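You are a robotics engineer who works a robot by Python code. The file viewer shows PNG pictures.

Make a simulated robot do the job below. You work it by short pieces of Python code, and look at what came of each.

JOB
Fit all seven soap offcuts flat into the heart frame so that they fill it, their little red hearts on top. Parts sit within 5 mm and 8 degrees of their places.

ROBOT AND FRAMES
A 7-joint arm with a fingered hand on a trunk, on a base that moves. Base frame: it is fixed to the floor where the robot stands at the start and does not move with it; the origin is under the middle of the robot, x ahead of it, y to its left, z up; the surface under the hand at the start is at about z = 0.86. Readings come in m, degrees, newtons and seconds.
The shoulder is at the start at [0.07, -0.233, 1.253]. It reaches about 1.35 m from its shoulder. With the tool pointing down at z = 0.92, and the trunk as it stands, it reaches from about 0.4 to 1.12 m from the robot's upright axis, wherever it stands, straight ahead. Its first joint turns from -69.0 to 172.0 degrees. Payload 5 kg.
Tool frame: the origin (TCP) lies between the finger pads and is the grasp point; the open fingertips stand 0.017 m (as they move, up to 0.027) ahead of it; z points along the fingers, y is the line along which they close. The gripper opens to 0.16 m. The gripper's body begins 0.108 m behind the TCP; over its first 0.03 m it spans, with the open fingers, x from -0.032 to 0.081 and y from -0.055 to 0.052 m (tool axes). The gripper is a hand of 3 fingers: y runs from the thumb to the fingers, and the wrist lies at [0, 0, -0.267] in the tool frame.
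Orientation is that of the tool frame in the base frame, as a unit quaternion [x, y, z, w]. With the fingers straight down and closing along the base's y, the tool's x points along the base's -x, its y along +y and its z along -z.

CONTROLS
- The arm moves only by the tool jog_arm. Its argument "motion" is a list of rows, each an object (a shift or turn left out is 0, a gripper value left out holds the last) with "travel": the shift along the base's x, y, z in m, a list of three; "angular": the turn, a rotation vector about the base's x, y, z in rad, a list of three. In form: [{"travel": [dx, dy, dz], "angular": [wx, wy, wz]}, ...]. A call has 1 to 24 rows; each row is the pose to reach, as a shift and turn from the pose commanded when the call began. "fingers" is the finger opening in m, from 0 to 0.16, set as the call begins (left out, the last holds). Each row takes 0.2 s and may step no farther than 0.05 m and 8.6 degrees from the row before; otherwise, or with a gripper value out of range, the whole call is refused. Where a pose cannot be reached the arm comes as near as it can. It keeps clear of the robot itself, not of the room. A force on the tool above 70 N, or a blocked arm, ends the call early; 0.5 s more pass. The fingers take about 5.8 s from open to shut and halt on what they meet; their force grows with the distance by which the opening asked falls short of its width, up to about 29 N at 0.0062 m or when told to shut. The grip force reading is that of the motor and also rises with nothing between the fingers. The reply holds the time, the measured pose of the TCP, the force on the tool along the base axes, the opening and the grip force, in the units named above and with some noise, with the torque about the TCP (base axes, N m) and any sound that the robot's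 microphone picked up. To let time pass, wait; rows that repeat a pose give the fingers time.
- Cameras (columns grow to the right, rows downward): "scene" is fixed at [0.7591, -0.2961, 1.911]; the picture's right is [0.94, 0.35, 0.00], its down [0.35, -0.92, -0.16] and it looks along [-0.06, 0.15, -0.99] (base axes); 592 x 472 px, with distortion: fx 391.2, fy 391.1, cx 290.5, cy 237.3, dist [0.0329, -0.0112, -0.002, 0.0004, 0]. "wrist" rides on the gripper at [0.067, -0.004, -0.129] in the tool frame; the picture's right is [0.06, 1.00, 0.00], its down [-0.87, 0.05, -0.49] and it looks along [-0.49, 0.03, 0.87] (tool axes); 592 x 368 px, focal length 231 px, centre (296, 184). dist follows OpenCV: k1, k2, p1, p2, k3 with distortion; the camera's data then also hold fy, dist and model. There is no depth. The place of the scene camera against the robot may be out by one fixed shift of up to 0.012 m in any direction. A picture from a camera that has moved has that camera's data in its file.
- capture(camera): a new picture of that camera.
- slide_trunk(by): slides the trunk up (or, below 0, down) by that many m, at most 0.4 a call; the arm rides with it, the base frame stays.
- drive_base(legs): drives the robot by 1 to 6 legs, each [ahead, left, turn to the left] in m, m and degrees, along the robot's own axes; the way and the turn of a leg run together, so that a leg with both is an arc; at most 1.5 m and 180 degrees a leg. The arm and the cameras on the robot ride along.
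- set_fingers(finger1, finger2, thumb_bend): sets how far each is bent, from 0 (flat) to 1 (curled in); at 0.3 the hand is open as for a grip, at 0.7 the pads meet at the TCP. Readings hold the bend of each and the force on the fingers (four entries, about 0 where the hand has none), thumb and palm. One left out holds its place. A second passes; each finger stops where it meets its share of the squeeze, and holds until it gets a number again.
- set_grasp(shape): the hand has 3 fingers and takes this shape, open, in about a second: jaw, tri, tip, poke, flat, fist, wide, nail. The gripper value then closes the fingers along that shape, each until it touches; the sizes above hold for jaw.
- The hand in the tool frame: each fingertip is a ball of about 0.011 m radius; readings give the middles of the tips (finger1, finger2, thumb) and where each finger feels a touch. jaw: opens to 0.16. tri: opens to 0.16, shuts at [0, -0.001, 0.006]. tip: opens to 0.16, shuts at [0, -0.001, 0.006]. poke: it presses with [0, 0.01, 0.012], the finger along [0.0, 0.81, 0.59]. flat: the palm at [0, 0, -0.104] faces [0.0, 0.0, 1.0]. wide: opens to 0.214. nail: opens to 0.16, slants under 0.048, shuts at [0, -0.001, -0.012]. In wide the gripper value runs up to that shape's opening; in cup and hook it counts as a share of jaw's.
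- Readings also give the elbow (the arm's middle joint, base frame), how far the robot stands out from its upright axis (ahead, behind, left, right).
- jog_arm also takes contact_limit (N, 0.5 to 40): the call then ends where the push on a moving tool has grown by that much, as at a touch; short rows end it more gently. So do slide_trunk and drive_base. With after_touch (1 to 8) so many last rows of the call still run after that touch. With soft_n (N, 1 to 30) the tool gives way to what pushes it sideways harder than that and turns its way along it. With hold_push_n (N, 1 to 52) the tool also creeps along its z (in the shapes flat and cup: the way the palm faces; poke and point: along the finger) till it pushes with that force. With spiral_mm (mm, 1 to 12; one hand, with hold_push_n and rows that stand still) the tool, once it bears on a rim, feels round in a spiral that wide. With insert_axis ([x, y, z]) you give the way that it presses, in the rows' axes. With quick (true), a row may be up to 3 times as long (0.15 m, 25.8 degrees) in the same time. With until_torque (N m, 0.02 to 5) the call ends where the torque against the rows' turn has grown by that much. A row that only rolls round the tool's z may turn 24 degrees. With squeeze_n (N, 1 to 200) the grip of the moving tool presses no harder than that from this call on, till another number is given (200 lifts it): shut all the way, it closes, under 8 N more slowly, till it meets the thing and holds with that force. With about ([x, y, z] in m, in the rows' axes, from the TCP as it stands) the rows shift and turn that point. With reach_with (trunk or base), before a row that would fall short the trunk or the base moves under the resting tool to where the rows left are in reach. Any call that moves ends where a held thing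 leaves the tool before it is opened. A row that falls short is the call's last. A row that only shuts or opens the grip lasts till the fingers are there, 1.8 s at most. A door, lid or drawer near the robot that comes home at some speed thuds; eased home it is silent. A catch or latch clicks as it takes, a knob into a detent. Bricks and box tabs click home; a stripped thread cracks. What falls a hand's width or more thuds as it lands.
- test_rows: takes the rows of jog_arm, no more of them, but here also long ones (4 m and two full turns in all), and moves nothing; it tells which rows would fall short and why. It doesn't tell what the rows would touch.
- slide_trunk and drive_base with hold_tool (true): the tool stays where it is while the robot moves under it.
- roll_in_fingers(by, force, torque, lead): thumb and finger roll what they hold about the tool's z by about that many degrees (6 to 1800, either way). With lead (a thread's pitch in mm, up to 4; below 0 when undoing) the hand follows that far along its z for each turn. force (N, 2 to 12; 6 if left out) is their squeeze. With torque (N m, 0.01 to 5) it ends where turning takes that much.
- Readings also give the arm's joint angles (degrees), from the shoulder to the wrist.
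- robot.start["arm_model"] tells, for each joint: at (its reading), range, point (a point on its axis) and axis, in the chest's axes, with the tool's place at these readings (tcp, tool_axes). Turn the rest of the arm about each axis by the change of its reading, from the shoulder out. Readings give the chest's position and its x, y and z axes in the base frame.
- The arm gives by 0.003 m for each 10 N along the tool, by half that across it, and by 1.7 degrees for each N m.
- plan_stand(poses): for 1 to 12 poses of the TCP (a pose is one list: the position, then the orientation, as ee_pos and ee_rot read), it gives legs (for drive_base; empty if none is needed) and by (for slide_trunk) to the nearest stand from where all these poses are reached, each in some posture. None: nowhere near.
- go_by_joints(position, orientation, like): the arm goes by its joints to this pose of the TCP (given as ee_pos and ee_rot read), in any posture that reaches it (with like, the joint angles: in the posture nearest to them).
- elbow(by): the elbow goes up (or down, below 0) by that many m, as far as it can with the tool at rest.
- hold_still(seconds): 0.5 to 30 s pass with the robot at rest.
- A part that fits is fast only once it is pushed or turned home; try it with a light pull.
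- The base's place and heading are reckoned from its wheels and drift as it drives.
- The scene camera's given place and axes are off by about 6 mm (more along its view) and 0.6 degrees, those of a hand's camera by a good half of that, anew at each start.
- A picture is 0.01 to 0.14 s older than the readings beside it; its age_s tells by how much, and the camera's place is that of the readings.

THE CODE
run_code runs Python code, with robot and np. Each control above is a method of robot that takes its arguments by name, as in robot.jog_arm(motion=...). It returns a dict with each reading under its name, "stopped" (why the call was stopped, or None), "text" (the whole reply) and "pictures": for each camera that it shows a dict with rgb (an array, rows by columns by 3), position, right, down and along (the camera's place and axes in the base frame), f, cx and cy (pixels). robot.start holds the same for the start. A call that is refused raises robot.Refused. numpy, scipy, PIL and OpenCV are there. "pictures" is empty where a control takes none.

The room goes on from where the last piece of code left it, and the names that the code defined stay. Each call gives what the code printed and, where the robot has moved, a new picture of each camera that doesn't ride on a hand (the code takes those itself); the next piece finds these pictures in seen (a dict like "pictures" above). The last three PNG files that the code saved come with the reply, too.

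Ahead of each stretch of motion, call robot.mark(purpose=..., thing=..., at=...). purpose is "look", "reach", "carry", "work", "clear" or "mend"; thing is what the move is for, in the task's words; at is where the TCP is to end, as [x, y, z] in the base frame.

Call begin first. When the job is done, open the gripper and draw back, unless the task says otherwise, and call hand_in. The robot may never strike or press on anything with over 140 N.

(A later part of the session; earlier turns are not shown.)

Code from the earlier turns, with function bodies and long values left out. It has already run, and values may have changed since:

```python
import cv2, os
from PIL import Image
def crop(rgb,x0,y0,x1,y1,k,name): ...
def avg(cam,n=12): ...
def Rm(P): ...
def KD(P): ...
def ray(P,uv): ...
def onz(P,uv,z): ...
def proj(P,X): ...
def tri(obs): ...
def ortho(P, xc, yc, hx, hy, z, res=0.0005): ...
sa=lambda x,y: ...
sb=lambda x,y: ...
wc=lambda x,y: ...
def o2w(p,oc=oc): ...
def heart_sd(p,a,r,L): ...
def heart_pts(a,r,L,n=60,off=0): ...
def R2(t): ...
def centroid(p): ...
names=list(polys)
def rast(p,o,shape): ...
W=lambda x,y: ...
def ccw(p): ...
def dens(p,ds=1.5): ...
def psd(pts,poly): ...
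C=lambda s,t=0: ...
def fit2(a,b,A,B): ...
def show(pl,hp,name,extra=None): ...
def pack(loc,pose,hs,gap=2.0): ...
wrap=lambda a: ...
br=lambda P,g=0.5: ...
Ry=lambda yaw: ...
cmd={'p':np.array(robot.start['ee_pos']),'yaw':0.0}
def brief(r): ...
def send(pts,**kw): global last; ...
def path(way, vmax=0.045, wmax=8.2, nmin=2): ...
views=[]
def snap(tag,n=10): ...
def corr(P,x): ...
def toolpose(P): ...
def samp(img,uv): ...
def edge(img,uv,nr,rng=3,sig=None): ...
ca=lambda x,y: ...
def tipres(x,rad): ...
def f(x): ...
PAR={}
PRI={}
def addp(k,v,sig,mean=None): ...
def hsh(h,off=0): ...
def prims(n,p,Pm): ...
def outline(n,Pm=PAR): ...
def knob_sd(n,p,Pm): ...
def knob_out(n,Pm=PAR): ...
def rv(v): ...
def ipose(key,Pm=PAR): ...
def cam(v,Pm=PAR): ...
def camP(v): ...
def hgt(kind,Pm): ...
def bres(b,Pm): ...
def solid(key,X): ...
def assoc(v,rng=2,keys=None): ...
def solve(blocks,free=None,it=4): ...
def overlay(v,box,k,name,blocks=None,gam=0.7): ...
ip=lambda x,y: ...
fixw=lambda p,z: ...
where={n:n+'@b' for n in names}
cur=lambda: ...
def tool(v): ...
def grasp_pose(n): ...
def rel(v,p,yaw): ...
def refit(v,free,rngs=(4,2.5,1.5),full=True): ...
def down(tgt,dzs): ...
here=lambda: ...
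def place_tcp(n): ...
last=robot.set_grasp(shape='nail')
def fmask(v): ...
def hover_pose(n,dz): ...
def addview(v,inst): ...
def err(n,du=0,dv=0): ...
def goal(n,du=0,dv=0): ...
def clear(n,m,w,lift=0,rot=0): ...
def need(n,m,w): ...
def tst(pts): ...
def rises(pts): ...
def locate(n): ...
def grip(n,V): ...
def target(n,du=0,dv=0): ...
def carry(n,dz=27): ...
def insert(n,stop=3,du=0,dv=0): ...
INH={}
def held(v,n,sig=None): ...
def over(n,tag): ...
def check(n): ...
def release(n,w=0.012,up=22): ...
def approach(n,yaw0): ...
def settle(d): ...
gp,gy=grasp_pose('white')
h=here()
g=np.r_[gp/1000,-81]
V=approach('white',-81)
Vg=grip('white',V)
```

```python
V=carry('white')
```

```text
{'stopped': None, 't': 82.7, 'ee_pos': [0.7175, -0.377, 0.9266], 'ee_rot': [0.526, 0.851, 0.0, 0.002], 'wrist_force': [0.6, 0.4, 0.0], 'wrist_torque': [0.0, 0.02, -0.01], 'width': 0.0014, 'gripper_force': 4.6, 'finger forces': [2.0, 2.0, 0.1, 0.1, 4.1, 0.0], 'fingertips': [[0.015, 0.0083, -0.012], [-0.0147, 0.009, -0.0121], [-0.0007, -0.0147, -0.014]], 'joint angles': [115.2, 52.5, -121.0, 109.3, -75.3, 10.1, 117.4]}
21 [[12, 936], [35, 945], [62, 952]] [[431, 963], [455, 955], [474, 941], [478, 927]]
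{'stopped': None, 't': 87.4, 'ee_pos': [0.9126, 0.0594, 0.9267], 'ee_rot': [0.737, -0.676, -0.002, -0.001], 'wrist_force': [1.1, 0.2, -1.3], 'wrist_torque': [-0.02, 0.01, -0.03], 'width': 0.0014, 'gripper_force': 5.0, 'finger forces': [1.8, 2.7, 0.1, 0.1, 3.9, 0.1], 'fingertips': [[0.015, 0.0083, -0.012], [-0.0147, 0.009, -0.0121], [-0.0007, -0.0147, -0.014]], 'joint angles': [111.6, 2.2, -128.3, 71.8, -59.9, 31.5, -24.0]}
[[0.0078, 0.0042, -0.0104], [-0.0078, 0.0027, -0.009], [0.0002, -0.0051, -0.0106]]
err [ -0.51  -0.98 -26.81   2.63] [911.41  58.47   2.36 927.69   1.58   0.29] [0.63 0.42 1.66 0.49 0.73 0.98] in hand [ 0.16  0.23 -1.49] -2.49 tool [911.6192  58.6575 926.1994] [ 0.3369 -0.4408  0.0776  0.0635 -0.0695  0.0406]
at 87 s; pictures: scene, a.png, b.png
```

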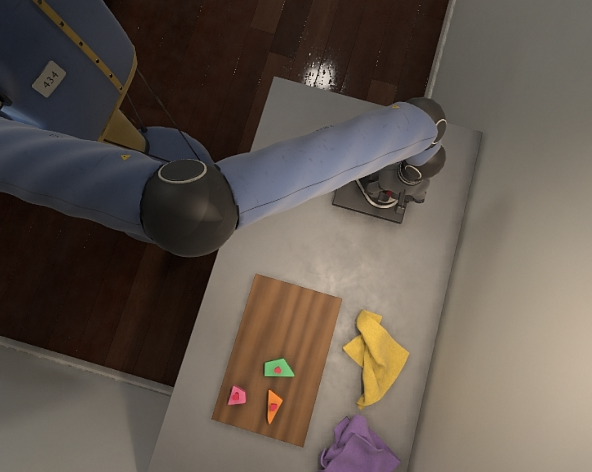

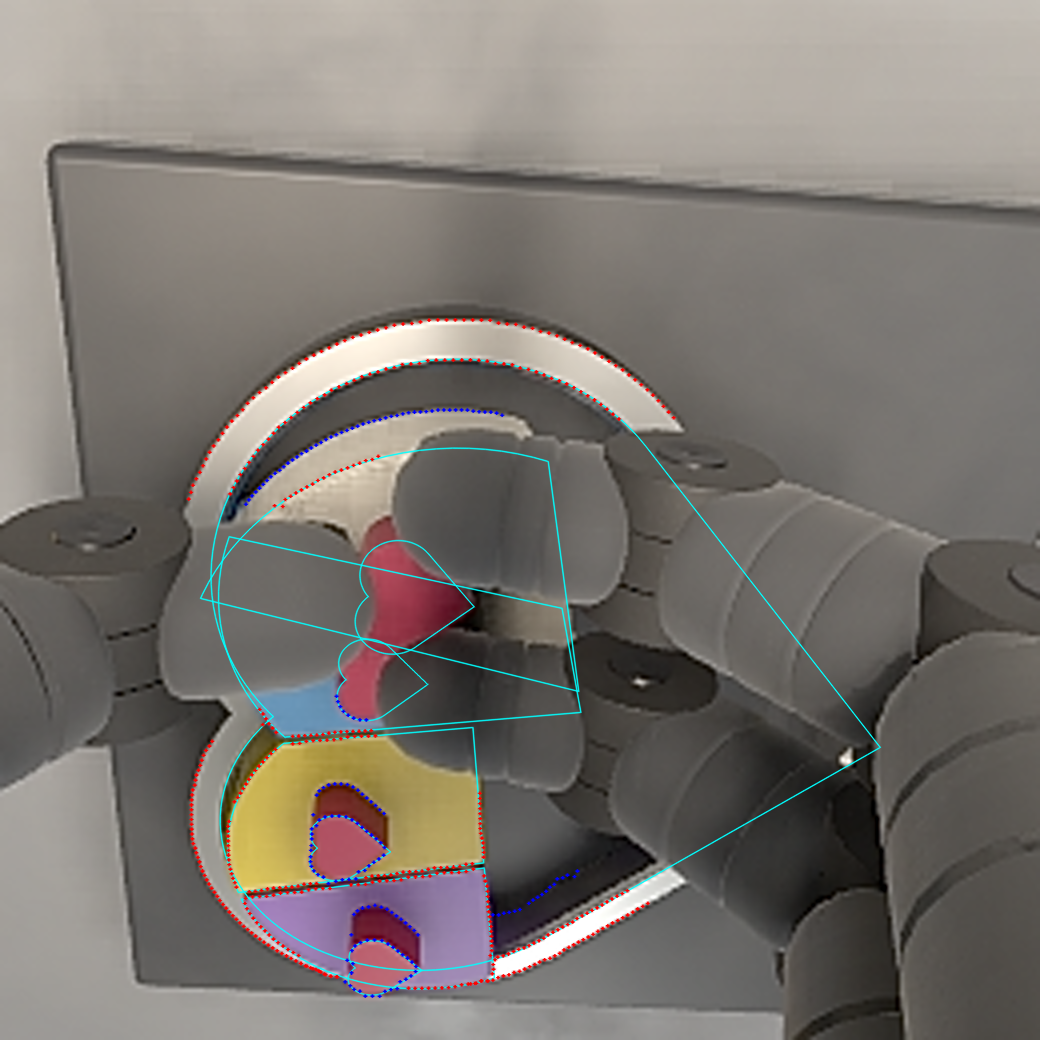

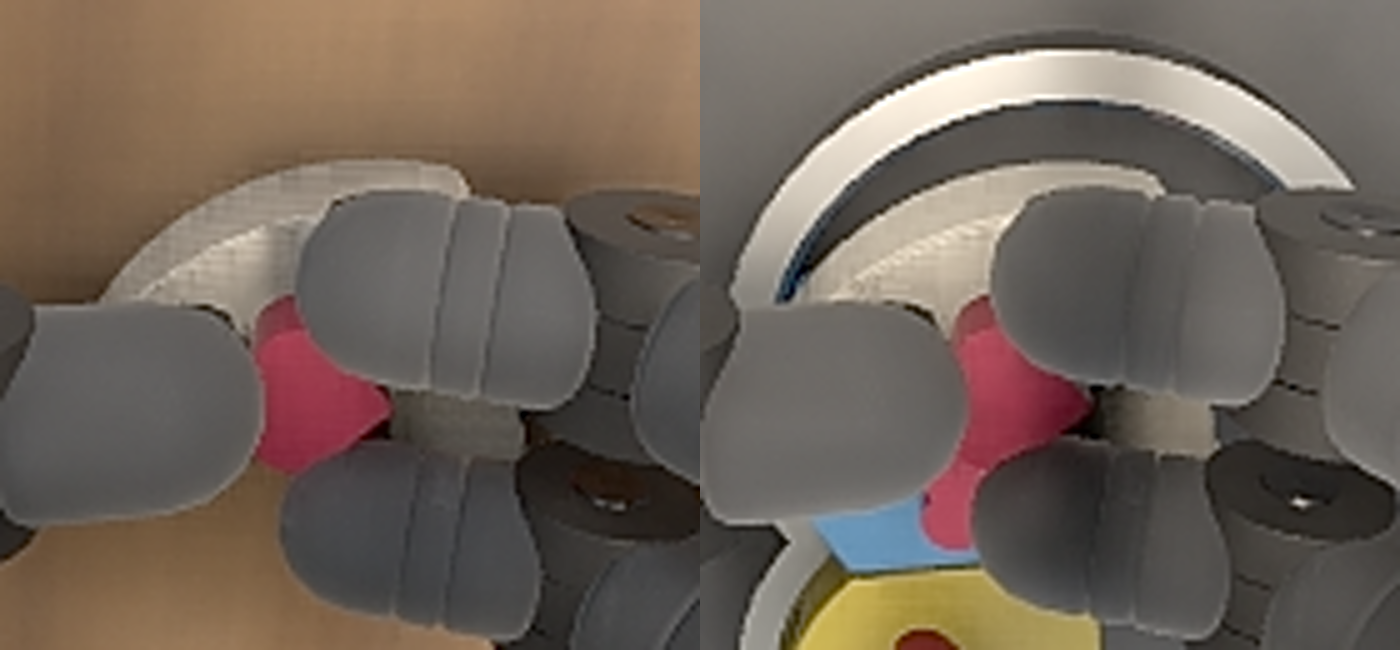

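```python
def zoomheld(v,key,box=(255,120,345,205),k=9):
    im=crop(br(v,.7),*box,k,'z.png'); Q=camP(v); tp=lambda uv:np.round(((uv-box[:2]+.5)*k-.5)*16).astype(np.int32); n=key.split('@')[0]; o,R=ipose(key); raw=im.copy()
    for poly,h in [(outline(n),0),(outline(n),-PAR['th'][0]),(knob_out(n),PAR['knob'][3])]:
        cv2.polylines(im,[tp(proj(Q,(np.c_[poly,np.full(len(poly),h)]@R.T+o)/1000))],True,(0,255,255),1,cv2.LINE_AA,4)
    return np.vstack([raw,im])
im=np.hstack([zoomheld(Vg,'white@g'),zoomheld(V,where['white'])]); os.remove('z.png'); Image.fromarray(im).save('a.png')
```

```text
at 87 s; pictures: a.png
```

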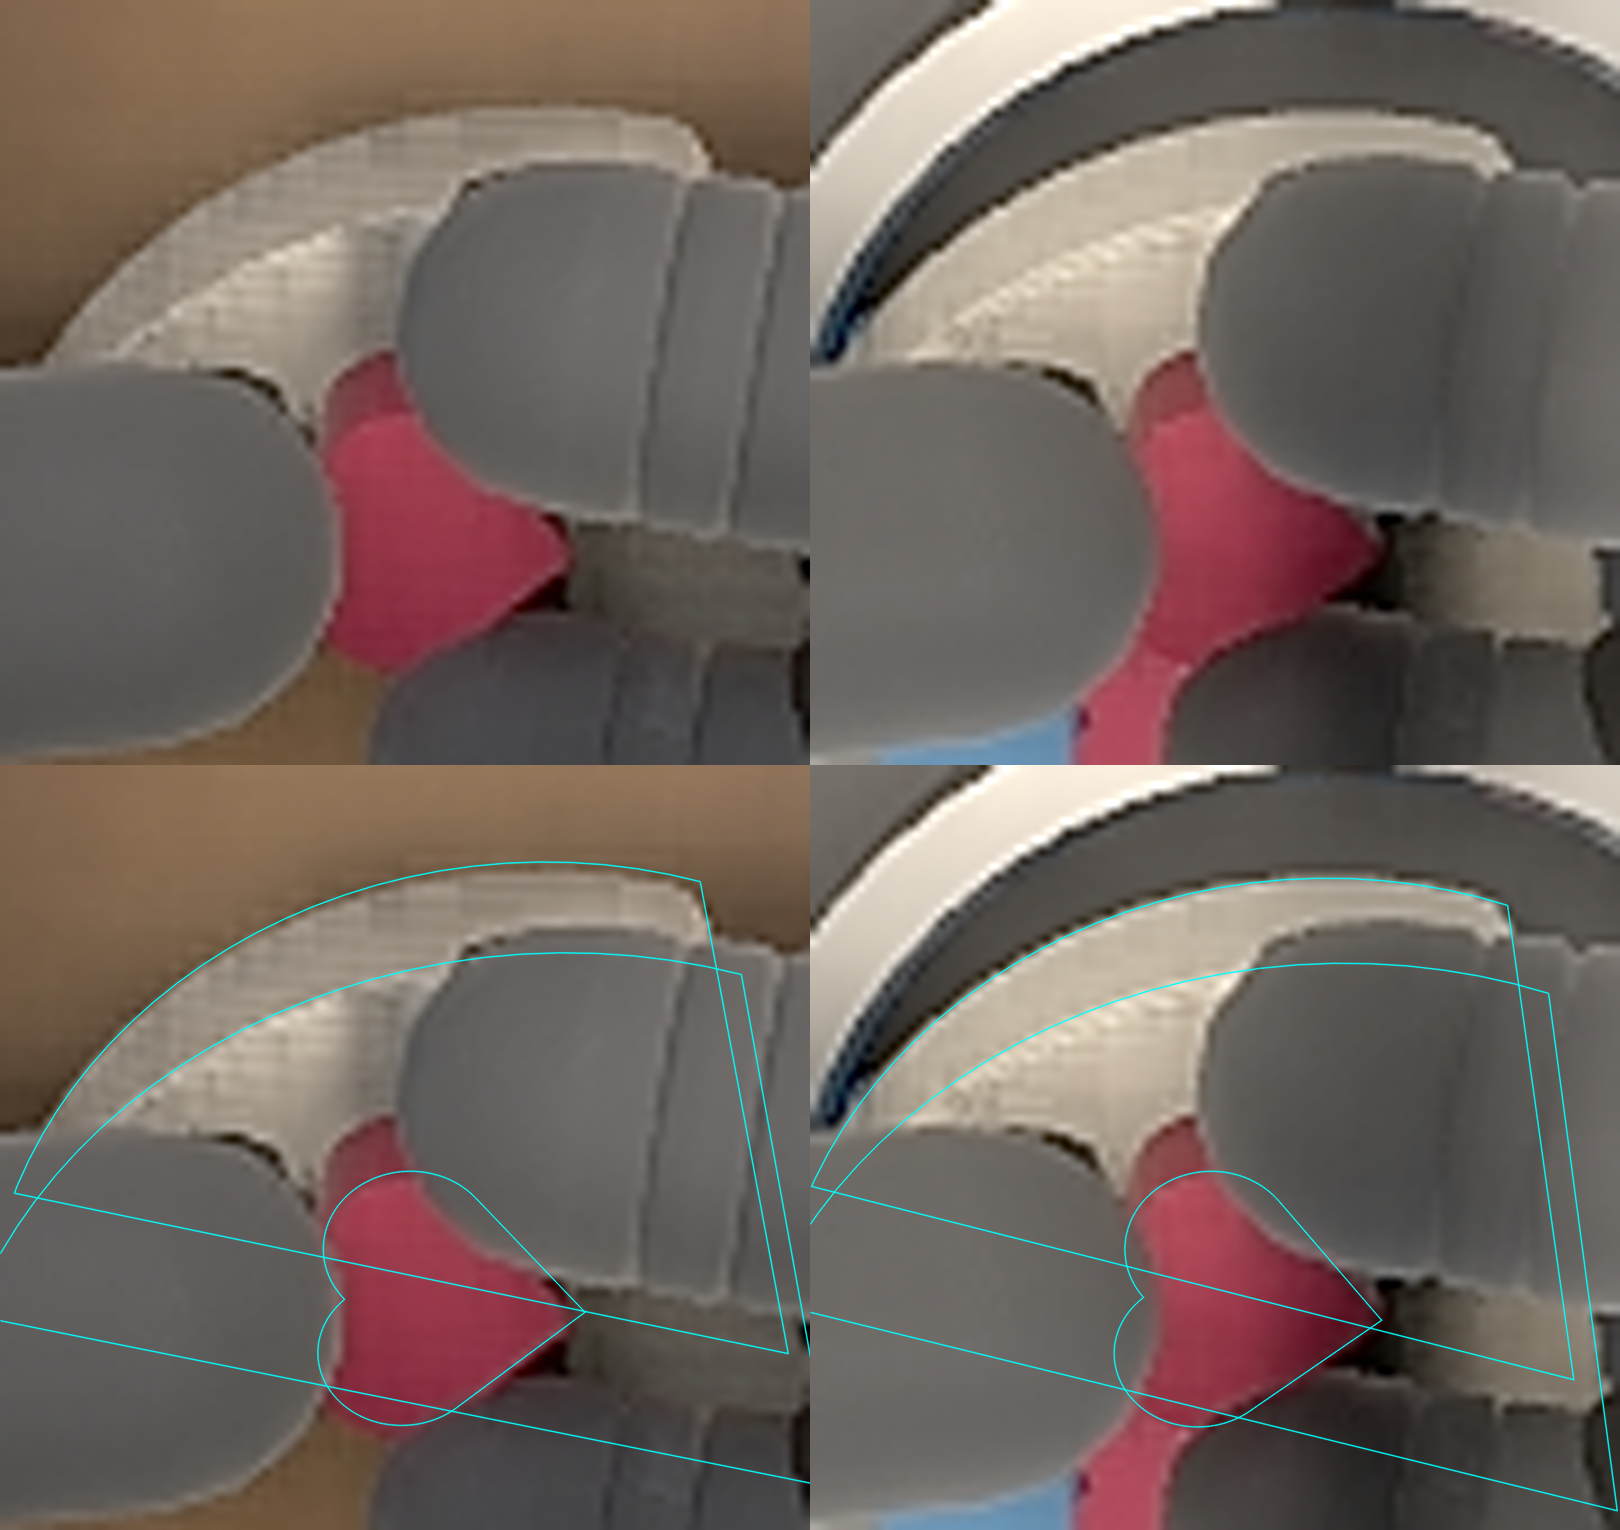

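```python
k=where['white']; PRI[k][0][2]=wrap(tool(V)[2]-90)-0.7; PRI[k][1][2]=0.6; refit(V,[k],rngs=(2,1.5),full=False); print(PAR[k],err('white'))
p,R,y=tool(V); q=PAR[k]; INH['white']=((q[[0,1,3]]-p)@R,wrap(q[2]+90-y),q[4:].copy())
V=insert('white',du=-1.0)
```

```text
[911.9319  58.7423   3.8994 927.7222   1.6943   0.1547] [ -1.0583  -1.2822 -26.8459   1.0872]
{'stopped': None, 't': 89.1, 'ee_pos': [0.911, 0.0575, 0.903], 'ee_rot': [0.742, -0.67, -0.002, -0.003], 'wrist_force': [0.7, 0.2, -0.4], 'wrist_torque': [0.0, 0.03, -0.02], 'width': 0.0014, 'gripper_force': 5.1, 'finger forces': [1.8, 2.5, 0.1, 0.0, 3.6, 0.1], 'fingertips': [[0.015, 0.0083, -0.012], [-0.0147, 0.009, -0.0121], [-0.0007, -0.0147, -0.014]], 'joint angles': [110.1, 2.3, -128.6, 72.0, -58.9, 30.1, -24.6]}
[[0.0084, 0.0035, -0.0109], [-0.0078, 0.0035, -0.0107], [-0.0007, -0.0048, -0.0115]]
err [ 1.52  1.04 -2.44  0.64] [909.11  56.42   4.34 903.29   1.13  -0.21] [0.36 0.31 0.85 0.39 0.6  0.56] in hand [ 0.46  0.71 -1.51] -1.54 tool [909.7658  56.9572 901.7855] [-1.2151  0.6652  0.2444  0.0088 -0.0301 -0.08  ]
at 89 s; pictures: scene, a.png
```

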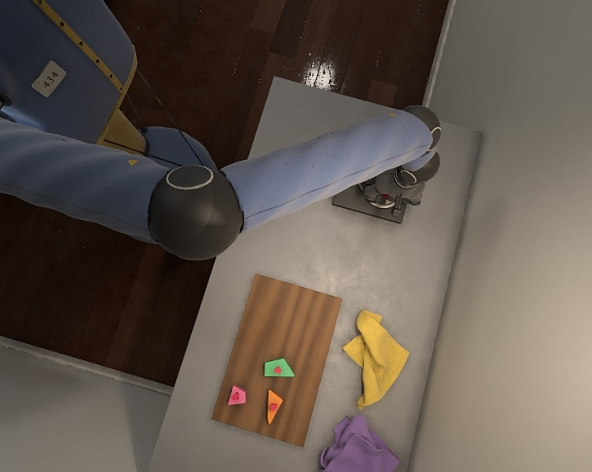

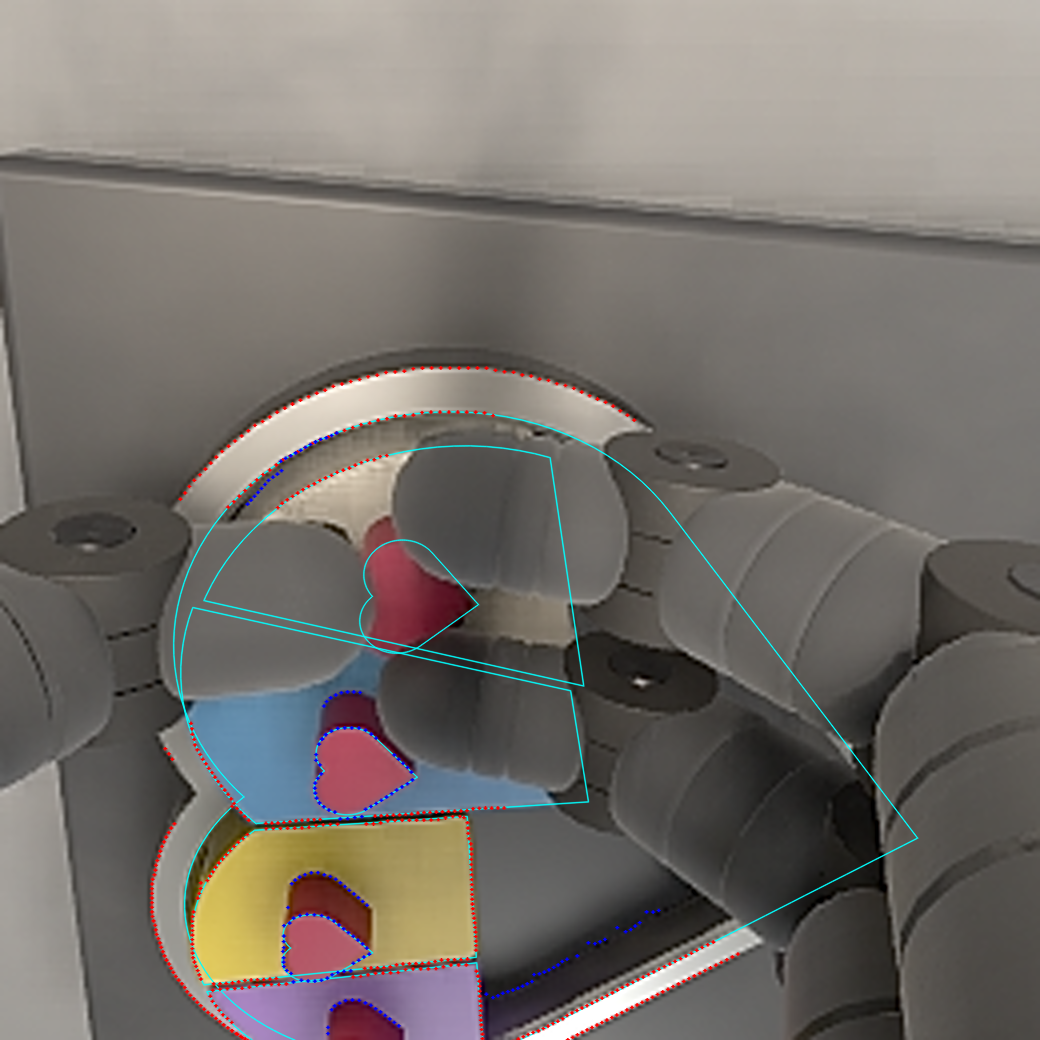

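```python
settle([1.3,0.6,-1.6,0.2])
V=release('white')
```

```text
{'stopped': None, 't': 89.9, 'ee_pos': [0.9123, 0.0595, 0.9019], 'ee_rot': [0.745, -0.667, 0.001, -0.001], 'wrist_force': [0.6, 0.0, 0.2], 'wrist_torque': [-0.03, 0.01, -0.06], 'width': 0.0014, 'gripper_force': 5.1, 'finger forces': [1.8, 2.4, 0.1, 0.0, 3.6, 0.1], 'fingertips': [[0.015, 0.0083, -0.012], [-0.0147, 0.009, -0.0121], [-0.0007, -0.0147, -0.014]], 'joint angles': [109.0, 2.6, -126.7, 71.1, -61.3, 28.8, -26.5]}
{'stopped': None, 't': 91.0, 'ee_pos': [0.912, 0.0594, 0.9016], 'ee_rot': [0.745, -0.667, 0.001, -0.001], 'wrist_force': [0.1, 0.2, -0.3], 'wrist_torque': [-0.02, 0.02, 0.0], 'width': 0.0114, 'gripper_force': 0.1, 'finger forces': [0.0, 0.0, 0.0, 0.1, 0.1, 0.0], 'fingertips': [[0.0148, 0.0168, -0.0117], [-0.015, 0.0156, -0.0116], [0.0006, -0.0176, -0.0125]], 'joint angles': [109.0, 2.6, -126.8, 71.2, -61.3, 28.7, -26.5]}
None
{'stopped': None, 't': 92.1, 'ee_pos': [0.9111, 0.059, 0.9232], 'ee_rot': [0.745, -0.667, 0.001, -0.001], 'wrist_force': [-0.3, -0.4, -0.6], 'wrist_torque': [0.02, 0.0, 0.01], 'width': 0.0112, 'gripper_force': 0.1, 'finger forces': [0.0, 0.1, 0.1, 0.1, 0.0, 0.0], 'fingertips': [[0.0148, 0.0168, -0.0117], [-0.0155, 0.0163, -0.0114], [0.0006, -0.0176, -0.0125]], 'joint angles': [110.3, 2.6, -126.3, 71.1, -62.3, 29.8, -26.9]}
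yellow err [ 0.06  0.21 -0.26  0.41]
purple err [ 0.02 -0.1  -0.33 -0.06]
white err [-0.33  0.41 -0.21  1.78]
blue err [-0.26 -0.2  -0.    0.32]
at 92 s; pictures: scene, a.png
```

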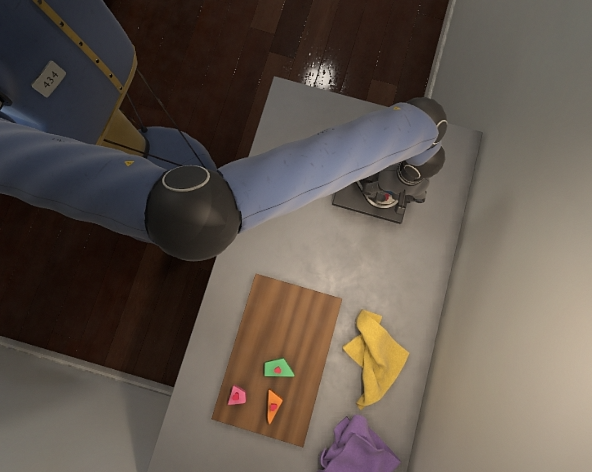

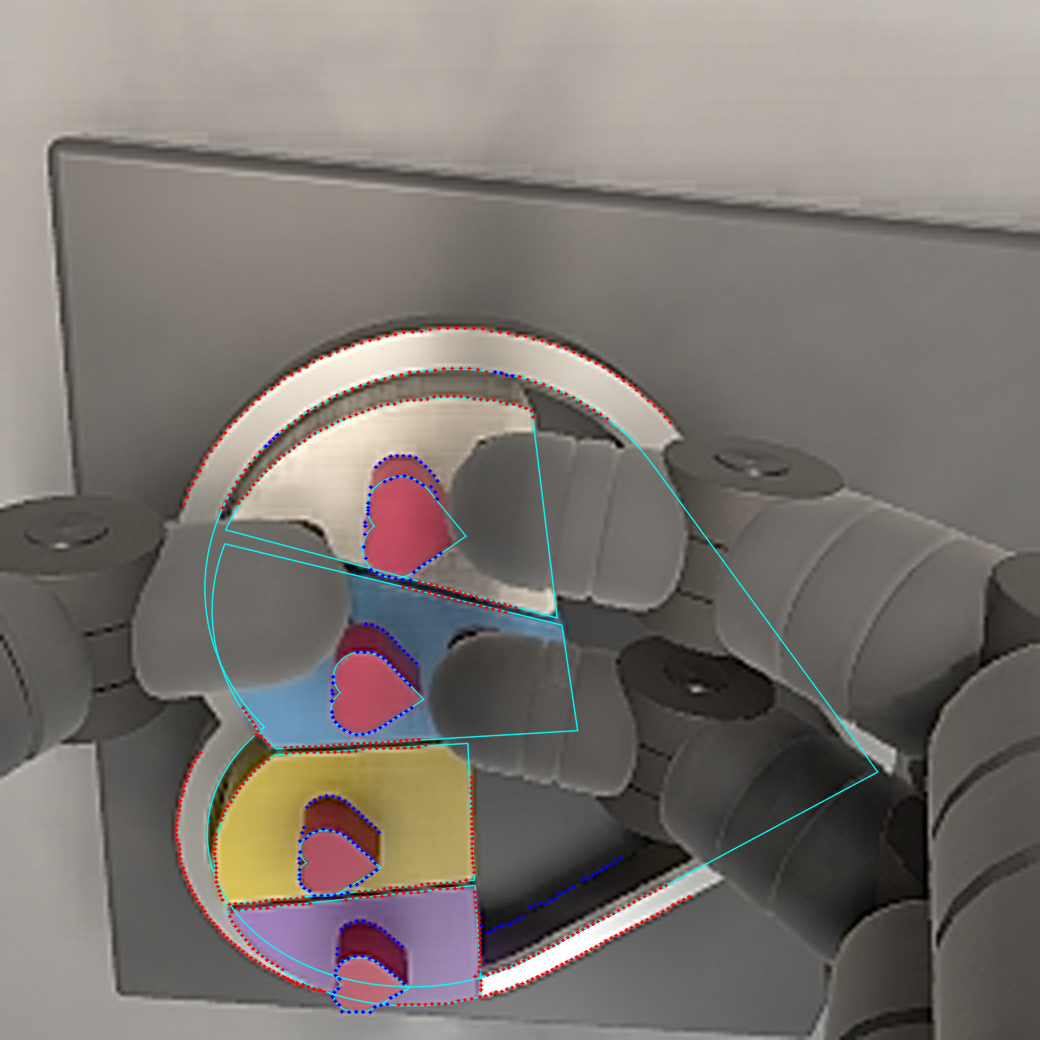

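```python
V=approach('green',10)
print({n:(centroid(outline(n))-PAR['k_'+n][:2]).round(1) for n in names})
```

```text
15 [[3, 931], [26, 943], [68, 954]] [[505, 931], [527, 915], [530, 904]]
{'stopped': None, 't': 95.6, 'ee_pos': [0.8045, -0.4599, 0.9043], 'ee_rot': [-0.089, 0.996, 0.002, 0.001], 'wrist_force': [-0.3, 0.7, 0.2], 'wrist_torque': [0.0, -0.03, 0.0], 'width': 0.0158, 'gripper_force': 0.1, 'finger forces': [0.0, 0.0, 0.0, 0.0, 0.1, 0.0], 'fingertips': [[0.0144, 0.0193, -0.0109], [-0.0152, 0.0195, -0.0119], [0.0001, -0.0196, -0.0131]], 'joint angles': [113.6, 50.2, -125.7, 92.6, -71.9, 13.8, 29.8]}
grasp [ 804.1185 -461.1403  886.8655] 370.1042438795895 tool [ 804.1837 -461.0811  904.932 ] 10.148361725219175 [-27.7245  23.8575   0.3038] [ 1.3289 -0.3127  0.2478  0.0063  0.002   0.0317]
{'yellow': array([-3.7, -0.1]), 'purple': array([-3.8, -0. ]), 'white': array([-3.7, -0.3]), 'blue': array([-3.5, -0. ]), 'green': array([-3.8, -0.1]), 'pink': array([-3.9, -0.4]), 'orange': array([-4.1,  0.5])}
at 96 s; pictures: scene, a.png
```

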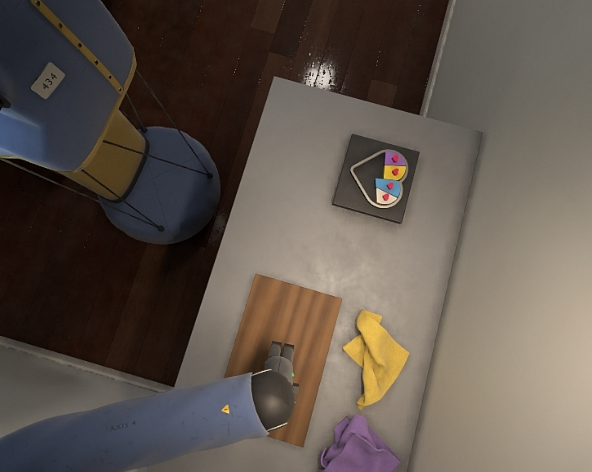

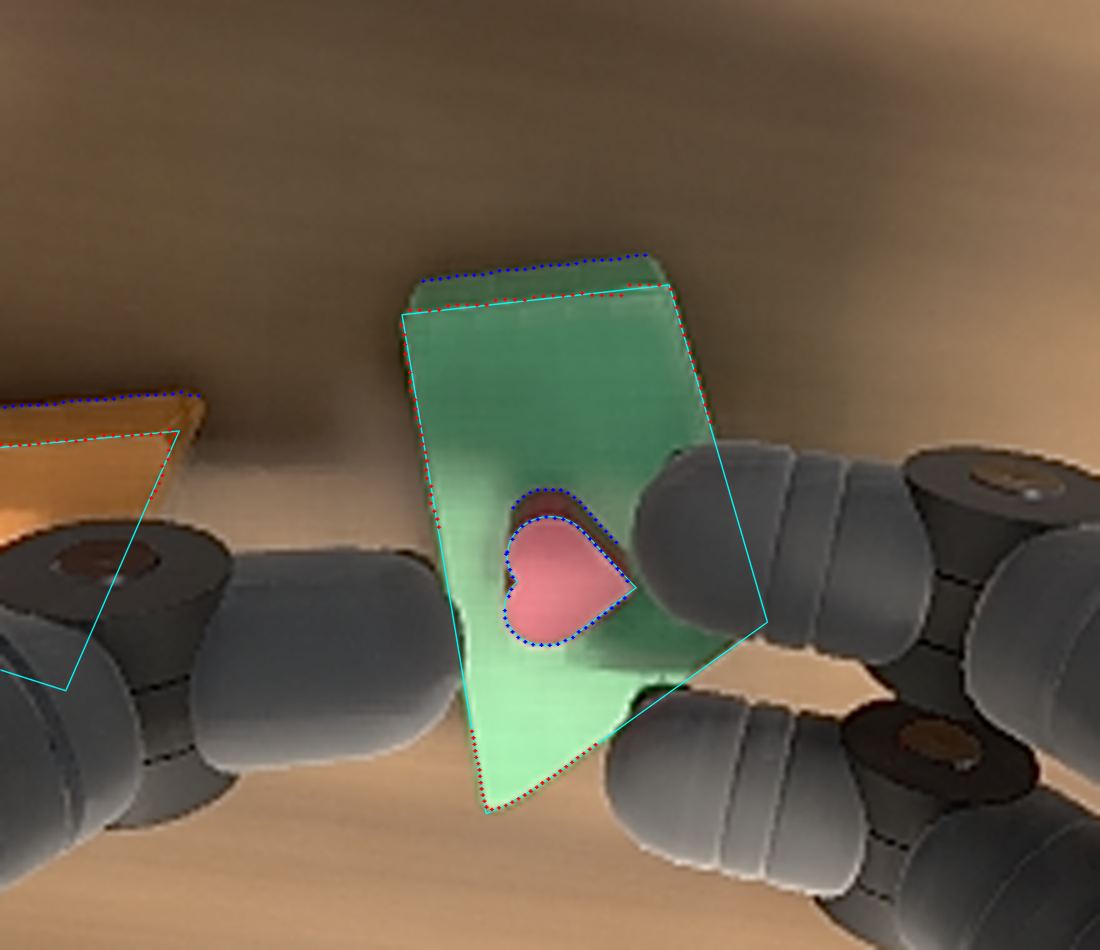

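```python
def grip(n,V,w=0.012,du=0):
    gp,gy=grasp_pose(n); t=np.radians(gy-90); tg=rel(V,gp+du*np.array([np.cos(t),np.sin(t),0]),gy)
    brief(send(down(tg,[14,9,5,2,0.3,-0.7]),fingers=w))
    for _ in range(2):
        if sum(last['finger forces'])>1.8: break
        brief(send([here()]*3,hold_push_n=3))
    print(last.get('touch'))
    brief(send([here()],fingers=0.0,squeeze_n=5,hold_push_n=3)); print(last.get('touch'))
    V=snap(n+'_grip'); views.pop(); k=where[n]
    addp(n+'@g',np.r_[PAR[k],PAR['zt'][0],0,0],[4,4,10,.5,1,1]); where[n]=n+'@g'; addview(V,cur()); refit(V,[n+'@g'],full=False)
    p,R,y=tool(V); q=PAR[n+'@g']; print(PAR[k],q,'in hand',(q[[0,1,3]]-p)@R,wrap(q[2]+90-y)); cmd['p']=p/1000
    overlay(V,(190,50,410,240),5,'a.png'); return V
Vg=grip('green',V)
```

```text
{'stopped': None, 't': 97.0, 'ee_pos': [0.804, -0.4602, 0.8877], 'ee_rot': [-0.09, 0.996, 0.002, 0.003], 'wrist_force': [0.0, 1.4, 2.0], 'wrist_torque': [0.04, -0.01, -0.05], 'width': 0.0113, 'gripper_force': 0.1, 'finger forces': [1.1, 1.3, 0.0, 0.0, 0.0, 0.0], 'fingertips': [[0.0148, 0.0157, -0.0115], [-0.015, 0.0159, -0.0126], [0.0, -0.0182, -0.0128]], 'joint angles': [112.7, 50.0, -126.8, 92.5, -70.1, 13.3, 29.9]}
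[[0.0151, 0.0158, -0.0021], [-0.0152, 0.0162, -0.001], None]
{'stopped': None, 't': 98.2, 'ee_pos': [0.804, -0.4611, 0.8854], 'ee_rot': [-0.09, 0.996, 0.002, 0.003], 'wrist_force': [0.3, -0.1, 2.7], 'wrist_torque': [-0.02, 0.03, 0.02], 'width': 0.0038, 'gripper_force': 4.9, 'finger forces': [0.6, 3.3, 0.0, 0.0, 3.9, 0.0], 'fingertips': [[0.0153, 0.0095, -0.0128], [-0.0159, 0.0109, -0.0116], [0.0, -0.0136, -0.014]], 'joint angles': [112.7, 50.0, -126.8, 92.5, -70.1, 13.3, 29.9]}
[[0.0078, 0.004, -0.0122], [-0.0107, 0.0073, -0.0059], [-0.0002, -0.0083, -0.0082]]
[ 803.9431 -460.1558  280.1042] [ 803.7293 -460.4262  279.7363  888.57      0.5245    0.3989] in hand [-0.0521  1.129  -2.5137] -0.6104473230906251
at 98 s; pictures: scene, a.png
```

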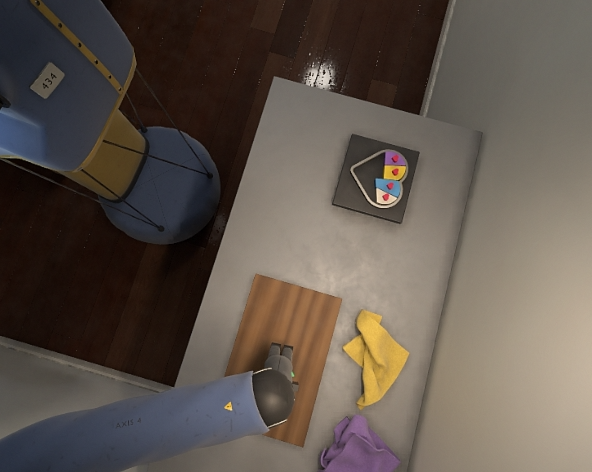

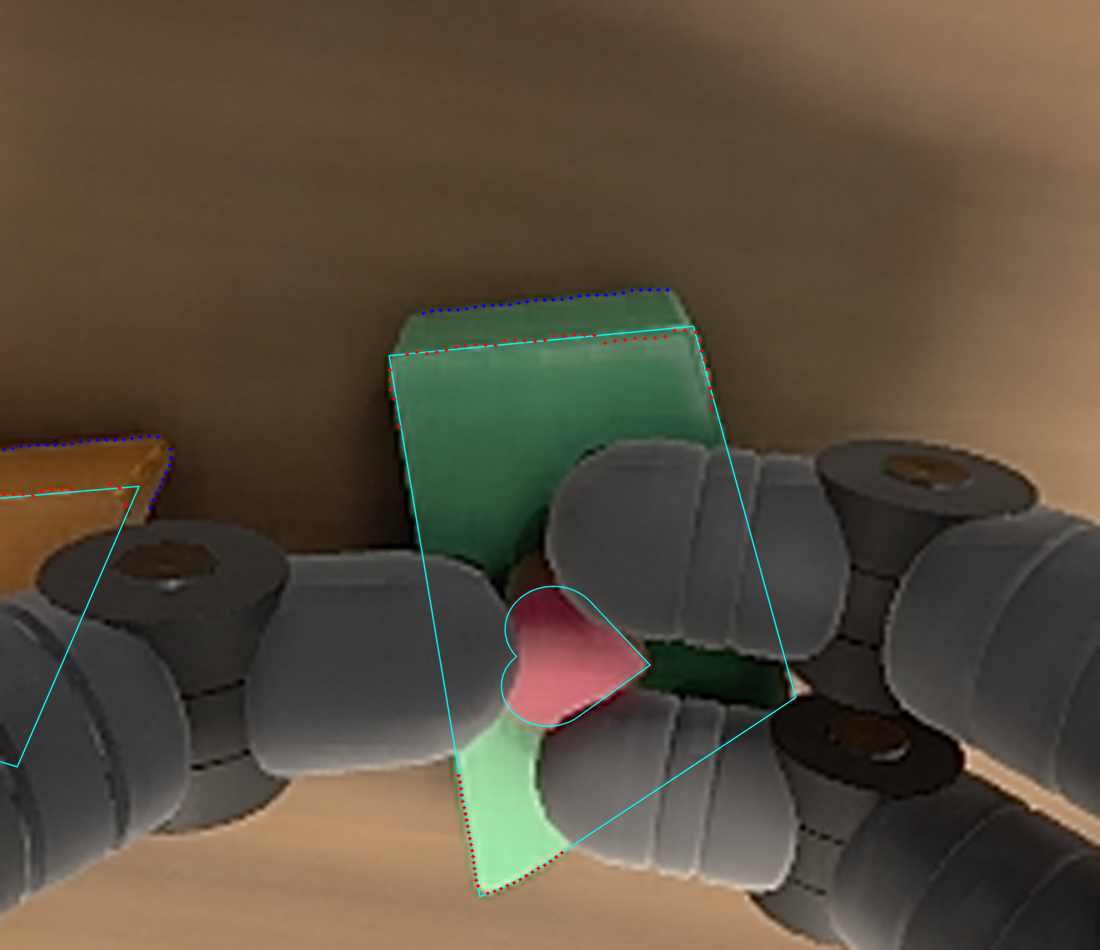

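```python
n='green'; robot.mark(purpose='carry',thing=n+' soap offcut',at=place_tcp(n))
brief(send(down(here(),[2,6,13,21]))); print(last.get('touch'))
V=snap('green_lift'); views.pop()
a=crop(br(Vg,.7),240,100,380,240,5,'b.png'); b=crop(br(V,.7),240,100,380,240,5,'b.png'); Image.fromarray(np.hstack([a,b])).save('b.png')
```

```text
{'stopped': None, 't': 99.6, 'ee_pos': [0.804, -0.4602, 0.906], 'ee_rot': [-0.09, 0.996, 0.002, 0.002], 'wrist_force': [0.5, -0.1, -0.4], 'wrist_torque': [-0.03, 0.0, -0.02], 'width': 0.003, 'gripper_force': 5.8, 'finger forces': [0.9, 1.7, 0.1, 0.0, 2.8, 0.1], 'fingertips': [[0.0153, 0.0095, -0.0128], [-0.0159, 0.0109, -0.0116], [0.0, -0.0136, -0.014]], 'joint angles': [114.0, 50.2, -126.1, 92.7, -71.8, 14.0, 29.8]}
[[0.009, 0.0035, -0.012], [-0.009, 0.004, -0.0102], [0.0001, -0.0043, -0.011]]
at 100 s; pictures: scene, b.png
```

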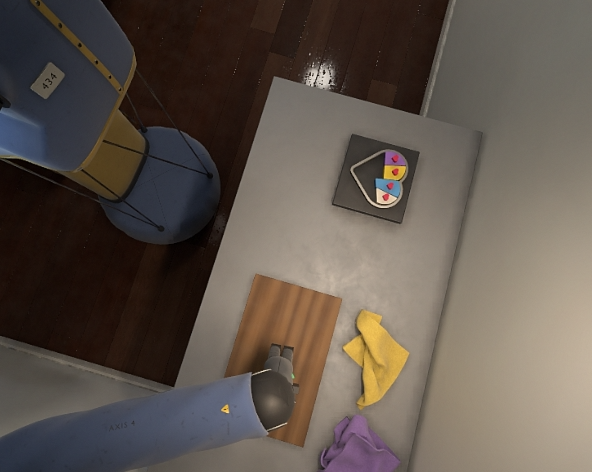

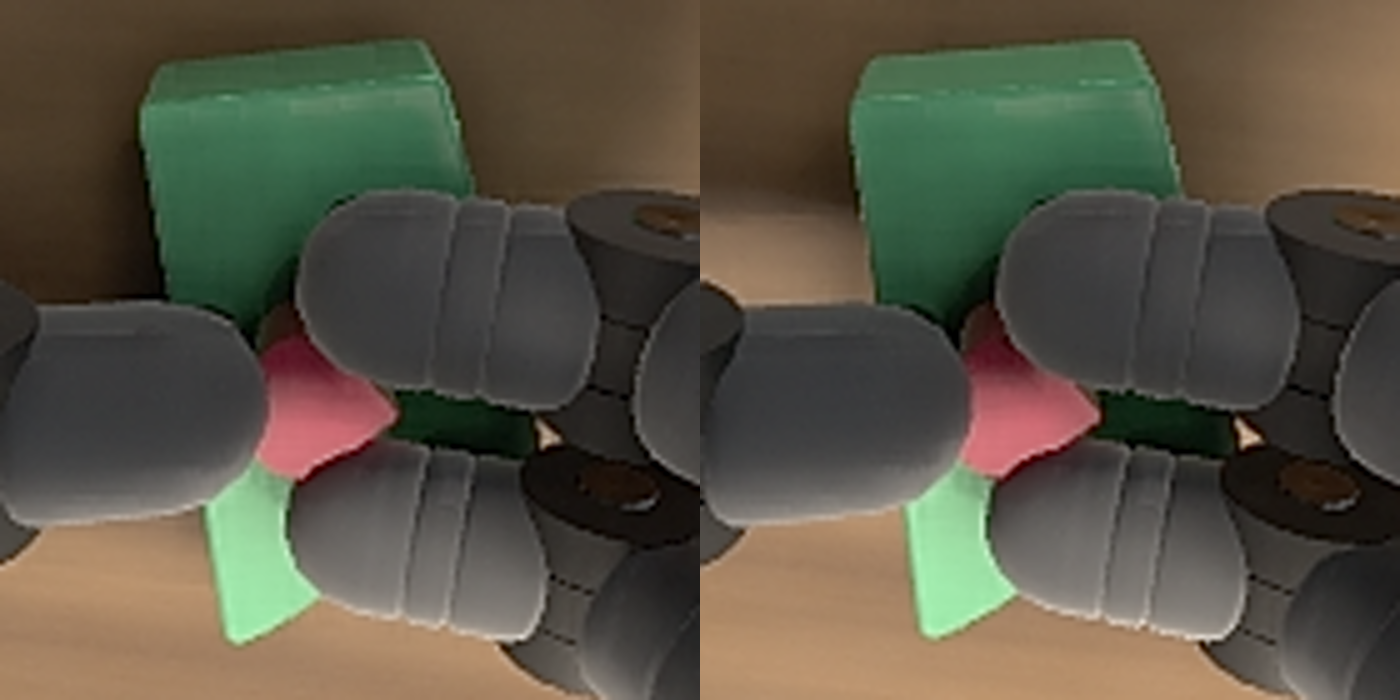

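```python
hv=hover_pose('green',27)+[-.0007,0,0,2]; h=here()
pts=path([h+[0,0,.065,0],hv+[0,0,.09,0],hv],vmax=0.04,wmax=8.5); print(len(pts),rises(pts[-5:]))
brief(send(pts)); print(last.get('touch')); V=over('green','over')
for m in ('yellow','purple','blue'): print(m,need('green',m,2),need('green',m,11))
```

```text
18 [[492, 972], [530, 966], [567, 956], [592, 940], [597, 926]]
{'stopped': None, 't': 103.7, 'ee_pos': [0.8658, 0.1332, 0.9263], 'ee_rot': [0.75, -0.661, -0.001, -0.002], 'wrist_force': [-0.8, -0.4, -0.9], 'wrist_torque': [-0.02, -0.03, 0.03], 'width': 0.0034, 'gripper_force': 4.9, 'finger forces': [1.0, 2.4, 0.1, 0.1, 2.9, 0.1], 'fingertips': [[0.0153, 0.0095, -0.0128], [-0.0158, 0.0098, -0.0122], [0.0, -0.0136, -0.014]], 'joint angles': [110.0, -0.6, -121.7, 74.0, -64.0, 27.6, -21.8]}
[[0.0077, 0.0035, -0.012], [-0.0088, 0.004, -0.0082], [0.0001, -0.0048, -0.0113]]
err [  0.16   0.2  -26.87   0.39] [864.72 131.84   4.61 927.5   -0.29  -0.58] [0.22 0.23 0.15 0.33 0.31 1.03] in hand [-0.09  1.13 -1.85] -2.53 tool [865.8596 131.9007 925.6505] [-0.2701  0.632   0.2288 -0.0321 -0.0361  0.0215]
yellow 2.75 3.75
purple -3.0 -3.0
blue -3.0 -3.0
at 104 s; pictures: scene, a.png
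```

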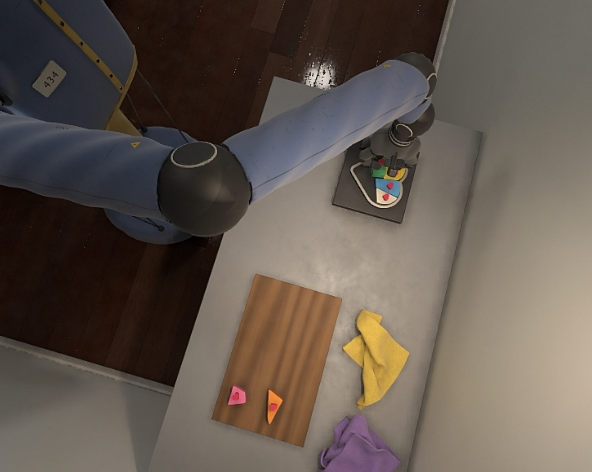

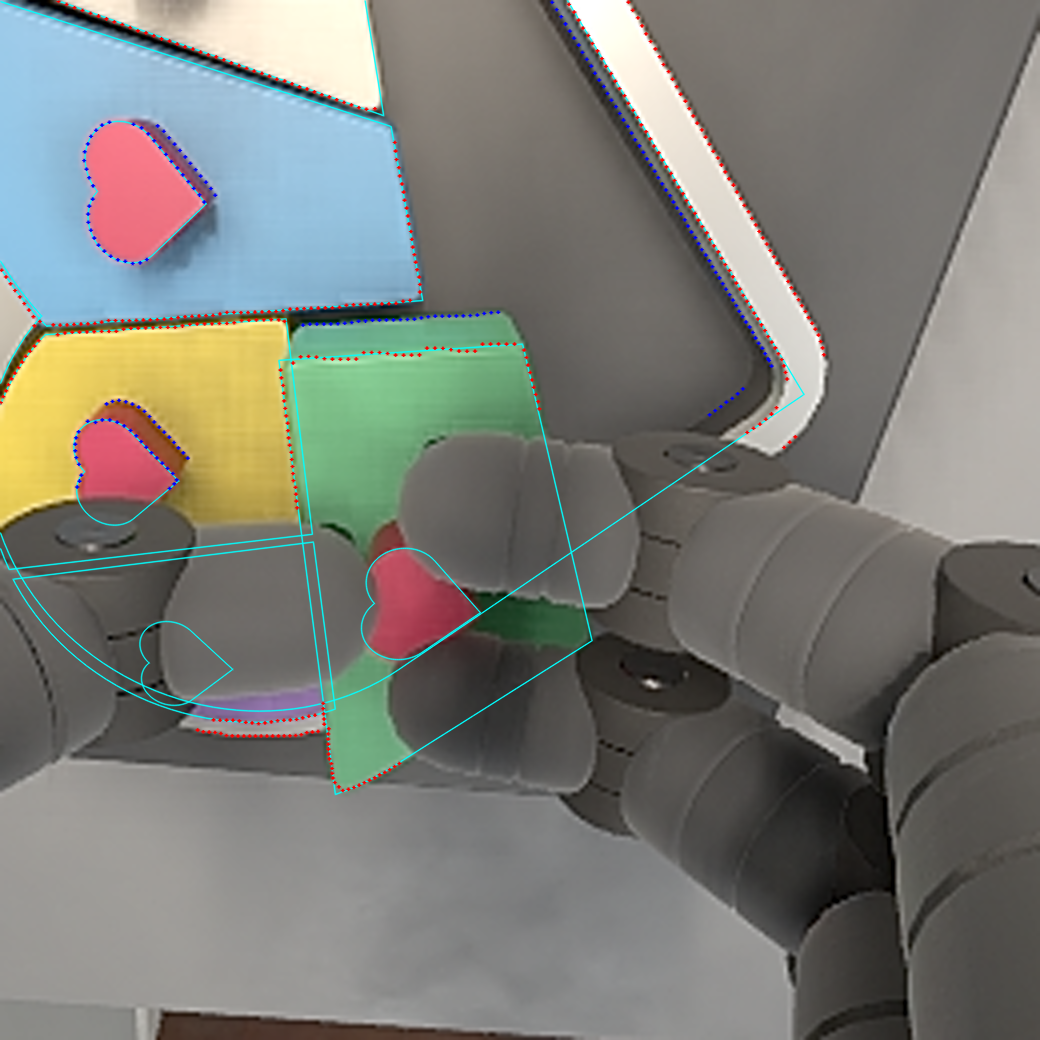

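```python
V=insert('green',stop=5,du=-0.4)
```

```text
{'stopped': None, 't': 105.2, 'ee_pos': [0.8644, 0.1337, 0.9051], 'ee_rot': [0.752, -0.659, -0.003, -0.001], 'wrist_force': [-0.3, 0.8, -0.6], 'wrist_torque': [-0.03, 0.01, 0.0], 'width': 0.0031, 'gripper_force': 4.9, 'finger forces': [1.1, 2.5, 0.0, 0.0, 3.0, 0.1], 'fingertips': [[0.0147, 0.0099, -0.0121], [-0.0155, 0.0101, -0.0138], [0.0, -0.0136, -0.014]], 'joint angles': [108.6, -0.7, -122.1, 73.8, -63.2, 26.3, -22.0]}
[[0.0082, 0.0035, -0.0123], [-0.0091, 0.0041, -0.0078], [-0.0002, -0.0052, -0.0106]]
err [ 0.66 -0.47 -5.45  0.29] [864.23 132.52   4.71 906.3    0.25  -0.6 ] [0.2  0.21 0.14 0.28 0.26 0.53] in hand [-0.09  1.15 -2.12] -2.88 tool [865.3816 132.5972 904.1753] [ 0.1629 -1.1161  0.316  -0.0112  0.0049  0.0157]
at 105 s; pictures: scene, a.png
```

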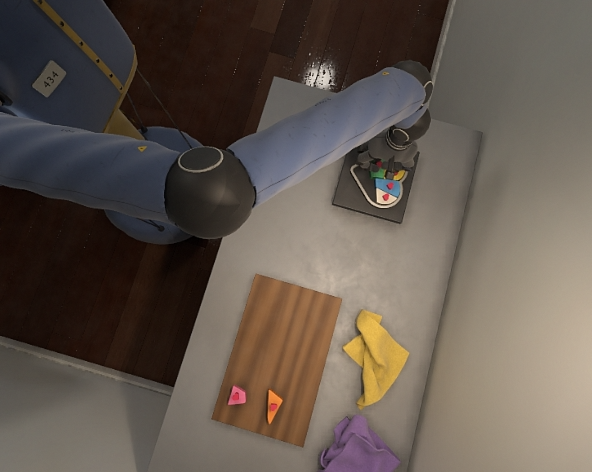

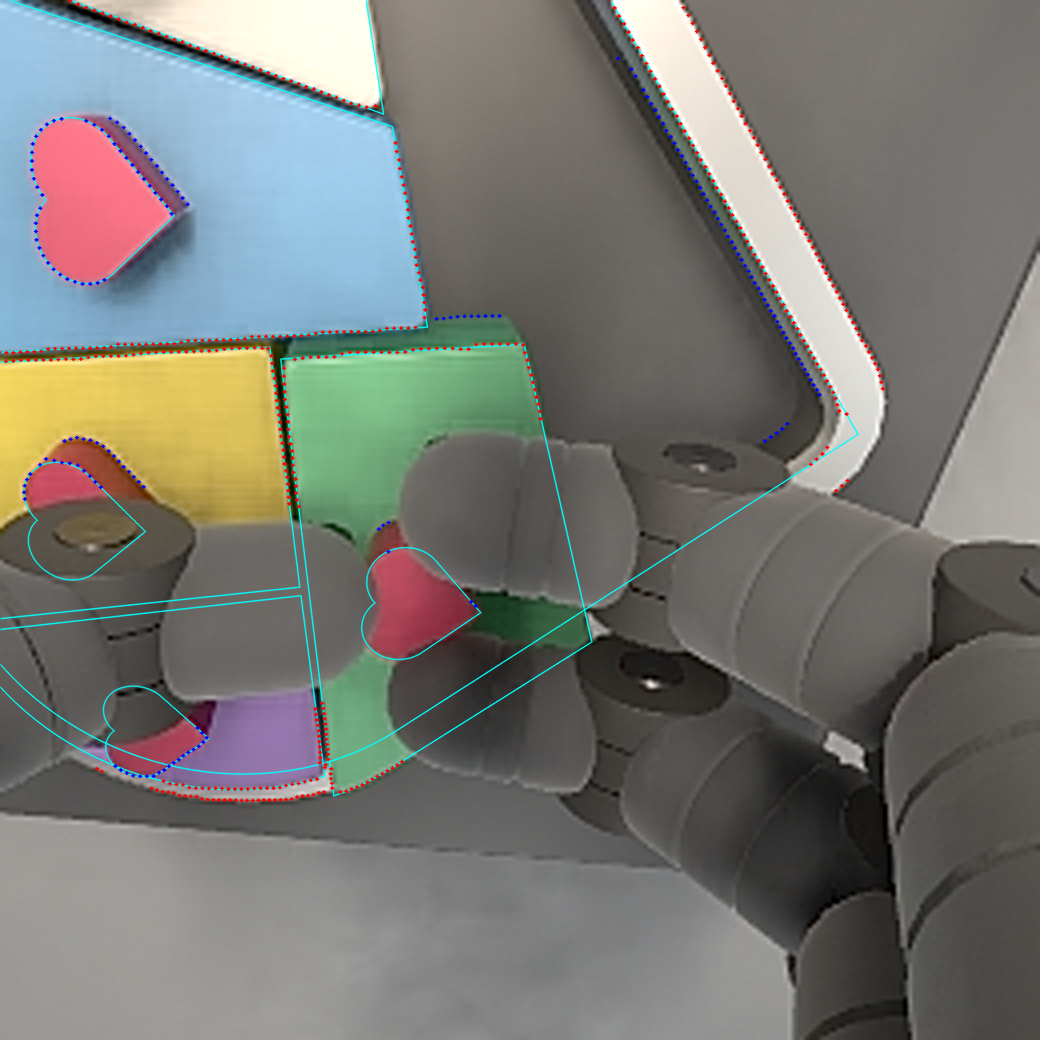

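```python
settle([0.9,0.0,-1.6,0.25])
V=release('green',w=0.010,up=19)
```

```text
{'stopped': None, 't': 105.8, 'ee_pos': [0.8664, 0.1325, 0.9041], 'ee_rot': [0.752, -0.659, -0.002, -0.002], 'wrist_force': [0.0, -1.0, 0.5], 'wrist_torque': [0.01, -0.05, 0.01], 'width': 0.0031, 'gripper_force': 4.7, 'finger forces': [1.1, 2.4, 0.0, 0.1, 4.5, 0.0], 'fingertips': [[0.0147, 0.0099, -0.0121], [-0.0155, 0.0101, -0.0138], [0.0, -0.0136, -0.014]], 'joint angles': [108.5, -0.6, -122.1, 73.8, -63.2, 26.2, -22.0]}
{'stopped': None, 't': 107.1, 'ee_pos': [0.8663, 0.1326, 0.904], 'ee_rot': [0.752, -0.659, -0.002, -0.002], 'wrist_force': [0.2, 0.8, 0.5], 'wrist_torque': [0.02, -0.07, 0.03], 'width': 0.0087, 'gripper_force': 0.1, 'finger forces': [0.0, 0.0, 0.1, 0.0, 1.0, 0.0], 'fingertips': [[0.0147, 0.0128, -0.0112], [-0.0145, 0.0143, -0.0119], [0.0001, -0.0176, -0.0138]], 'joint angles': [108.5, -0.6, -122.1, 73.8, -63.1, 26.2, -22.1]}
[None, None, [0.0, -0.0398, -0.0068]]
{'stopped': None, 't': 108.4, 'ee_pos': [0.8653, 0.1338, 0.9213], 'ee_rot': [0.752, -0.659, -0.003, -0.001], 'wrist_force': [-0.2, -0.1, -0.3], 'wrist_torque': [0.01, 0.0, 0.0], 'width': 0.0098, 'gripper_force': 0.1, 'finger forces': [0.0, 0.0, 0.1, 0.0, 0.0, 0.0], 'fingertips': [[0.0146, 0.015, -0.0124], [-0.0153, 0.0146, -0.0126], [0.0001, -0.017, -0.0131]], 'joint angles': [110.2, -0.8, -122.6, 74.1, -63.0, 27.9, -21.7]}
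yellow err [ 0.12  0.18 -0.22  0.42]
purple err [ 0.02 -0.1  -0.29  0.07]
white err [-0.33  0.1   0.26  1.75]
blue err [-0.24 -0.21 -0.    0.27]
green err [-0.54 -0.81  0.22 -0.51]
at 108 s; pictures: scene, a.png
```

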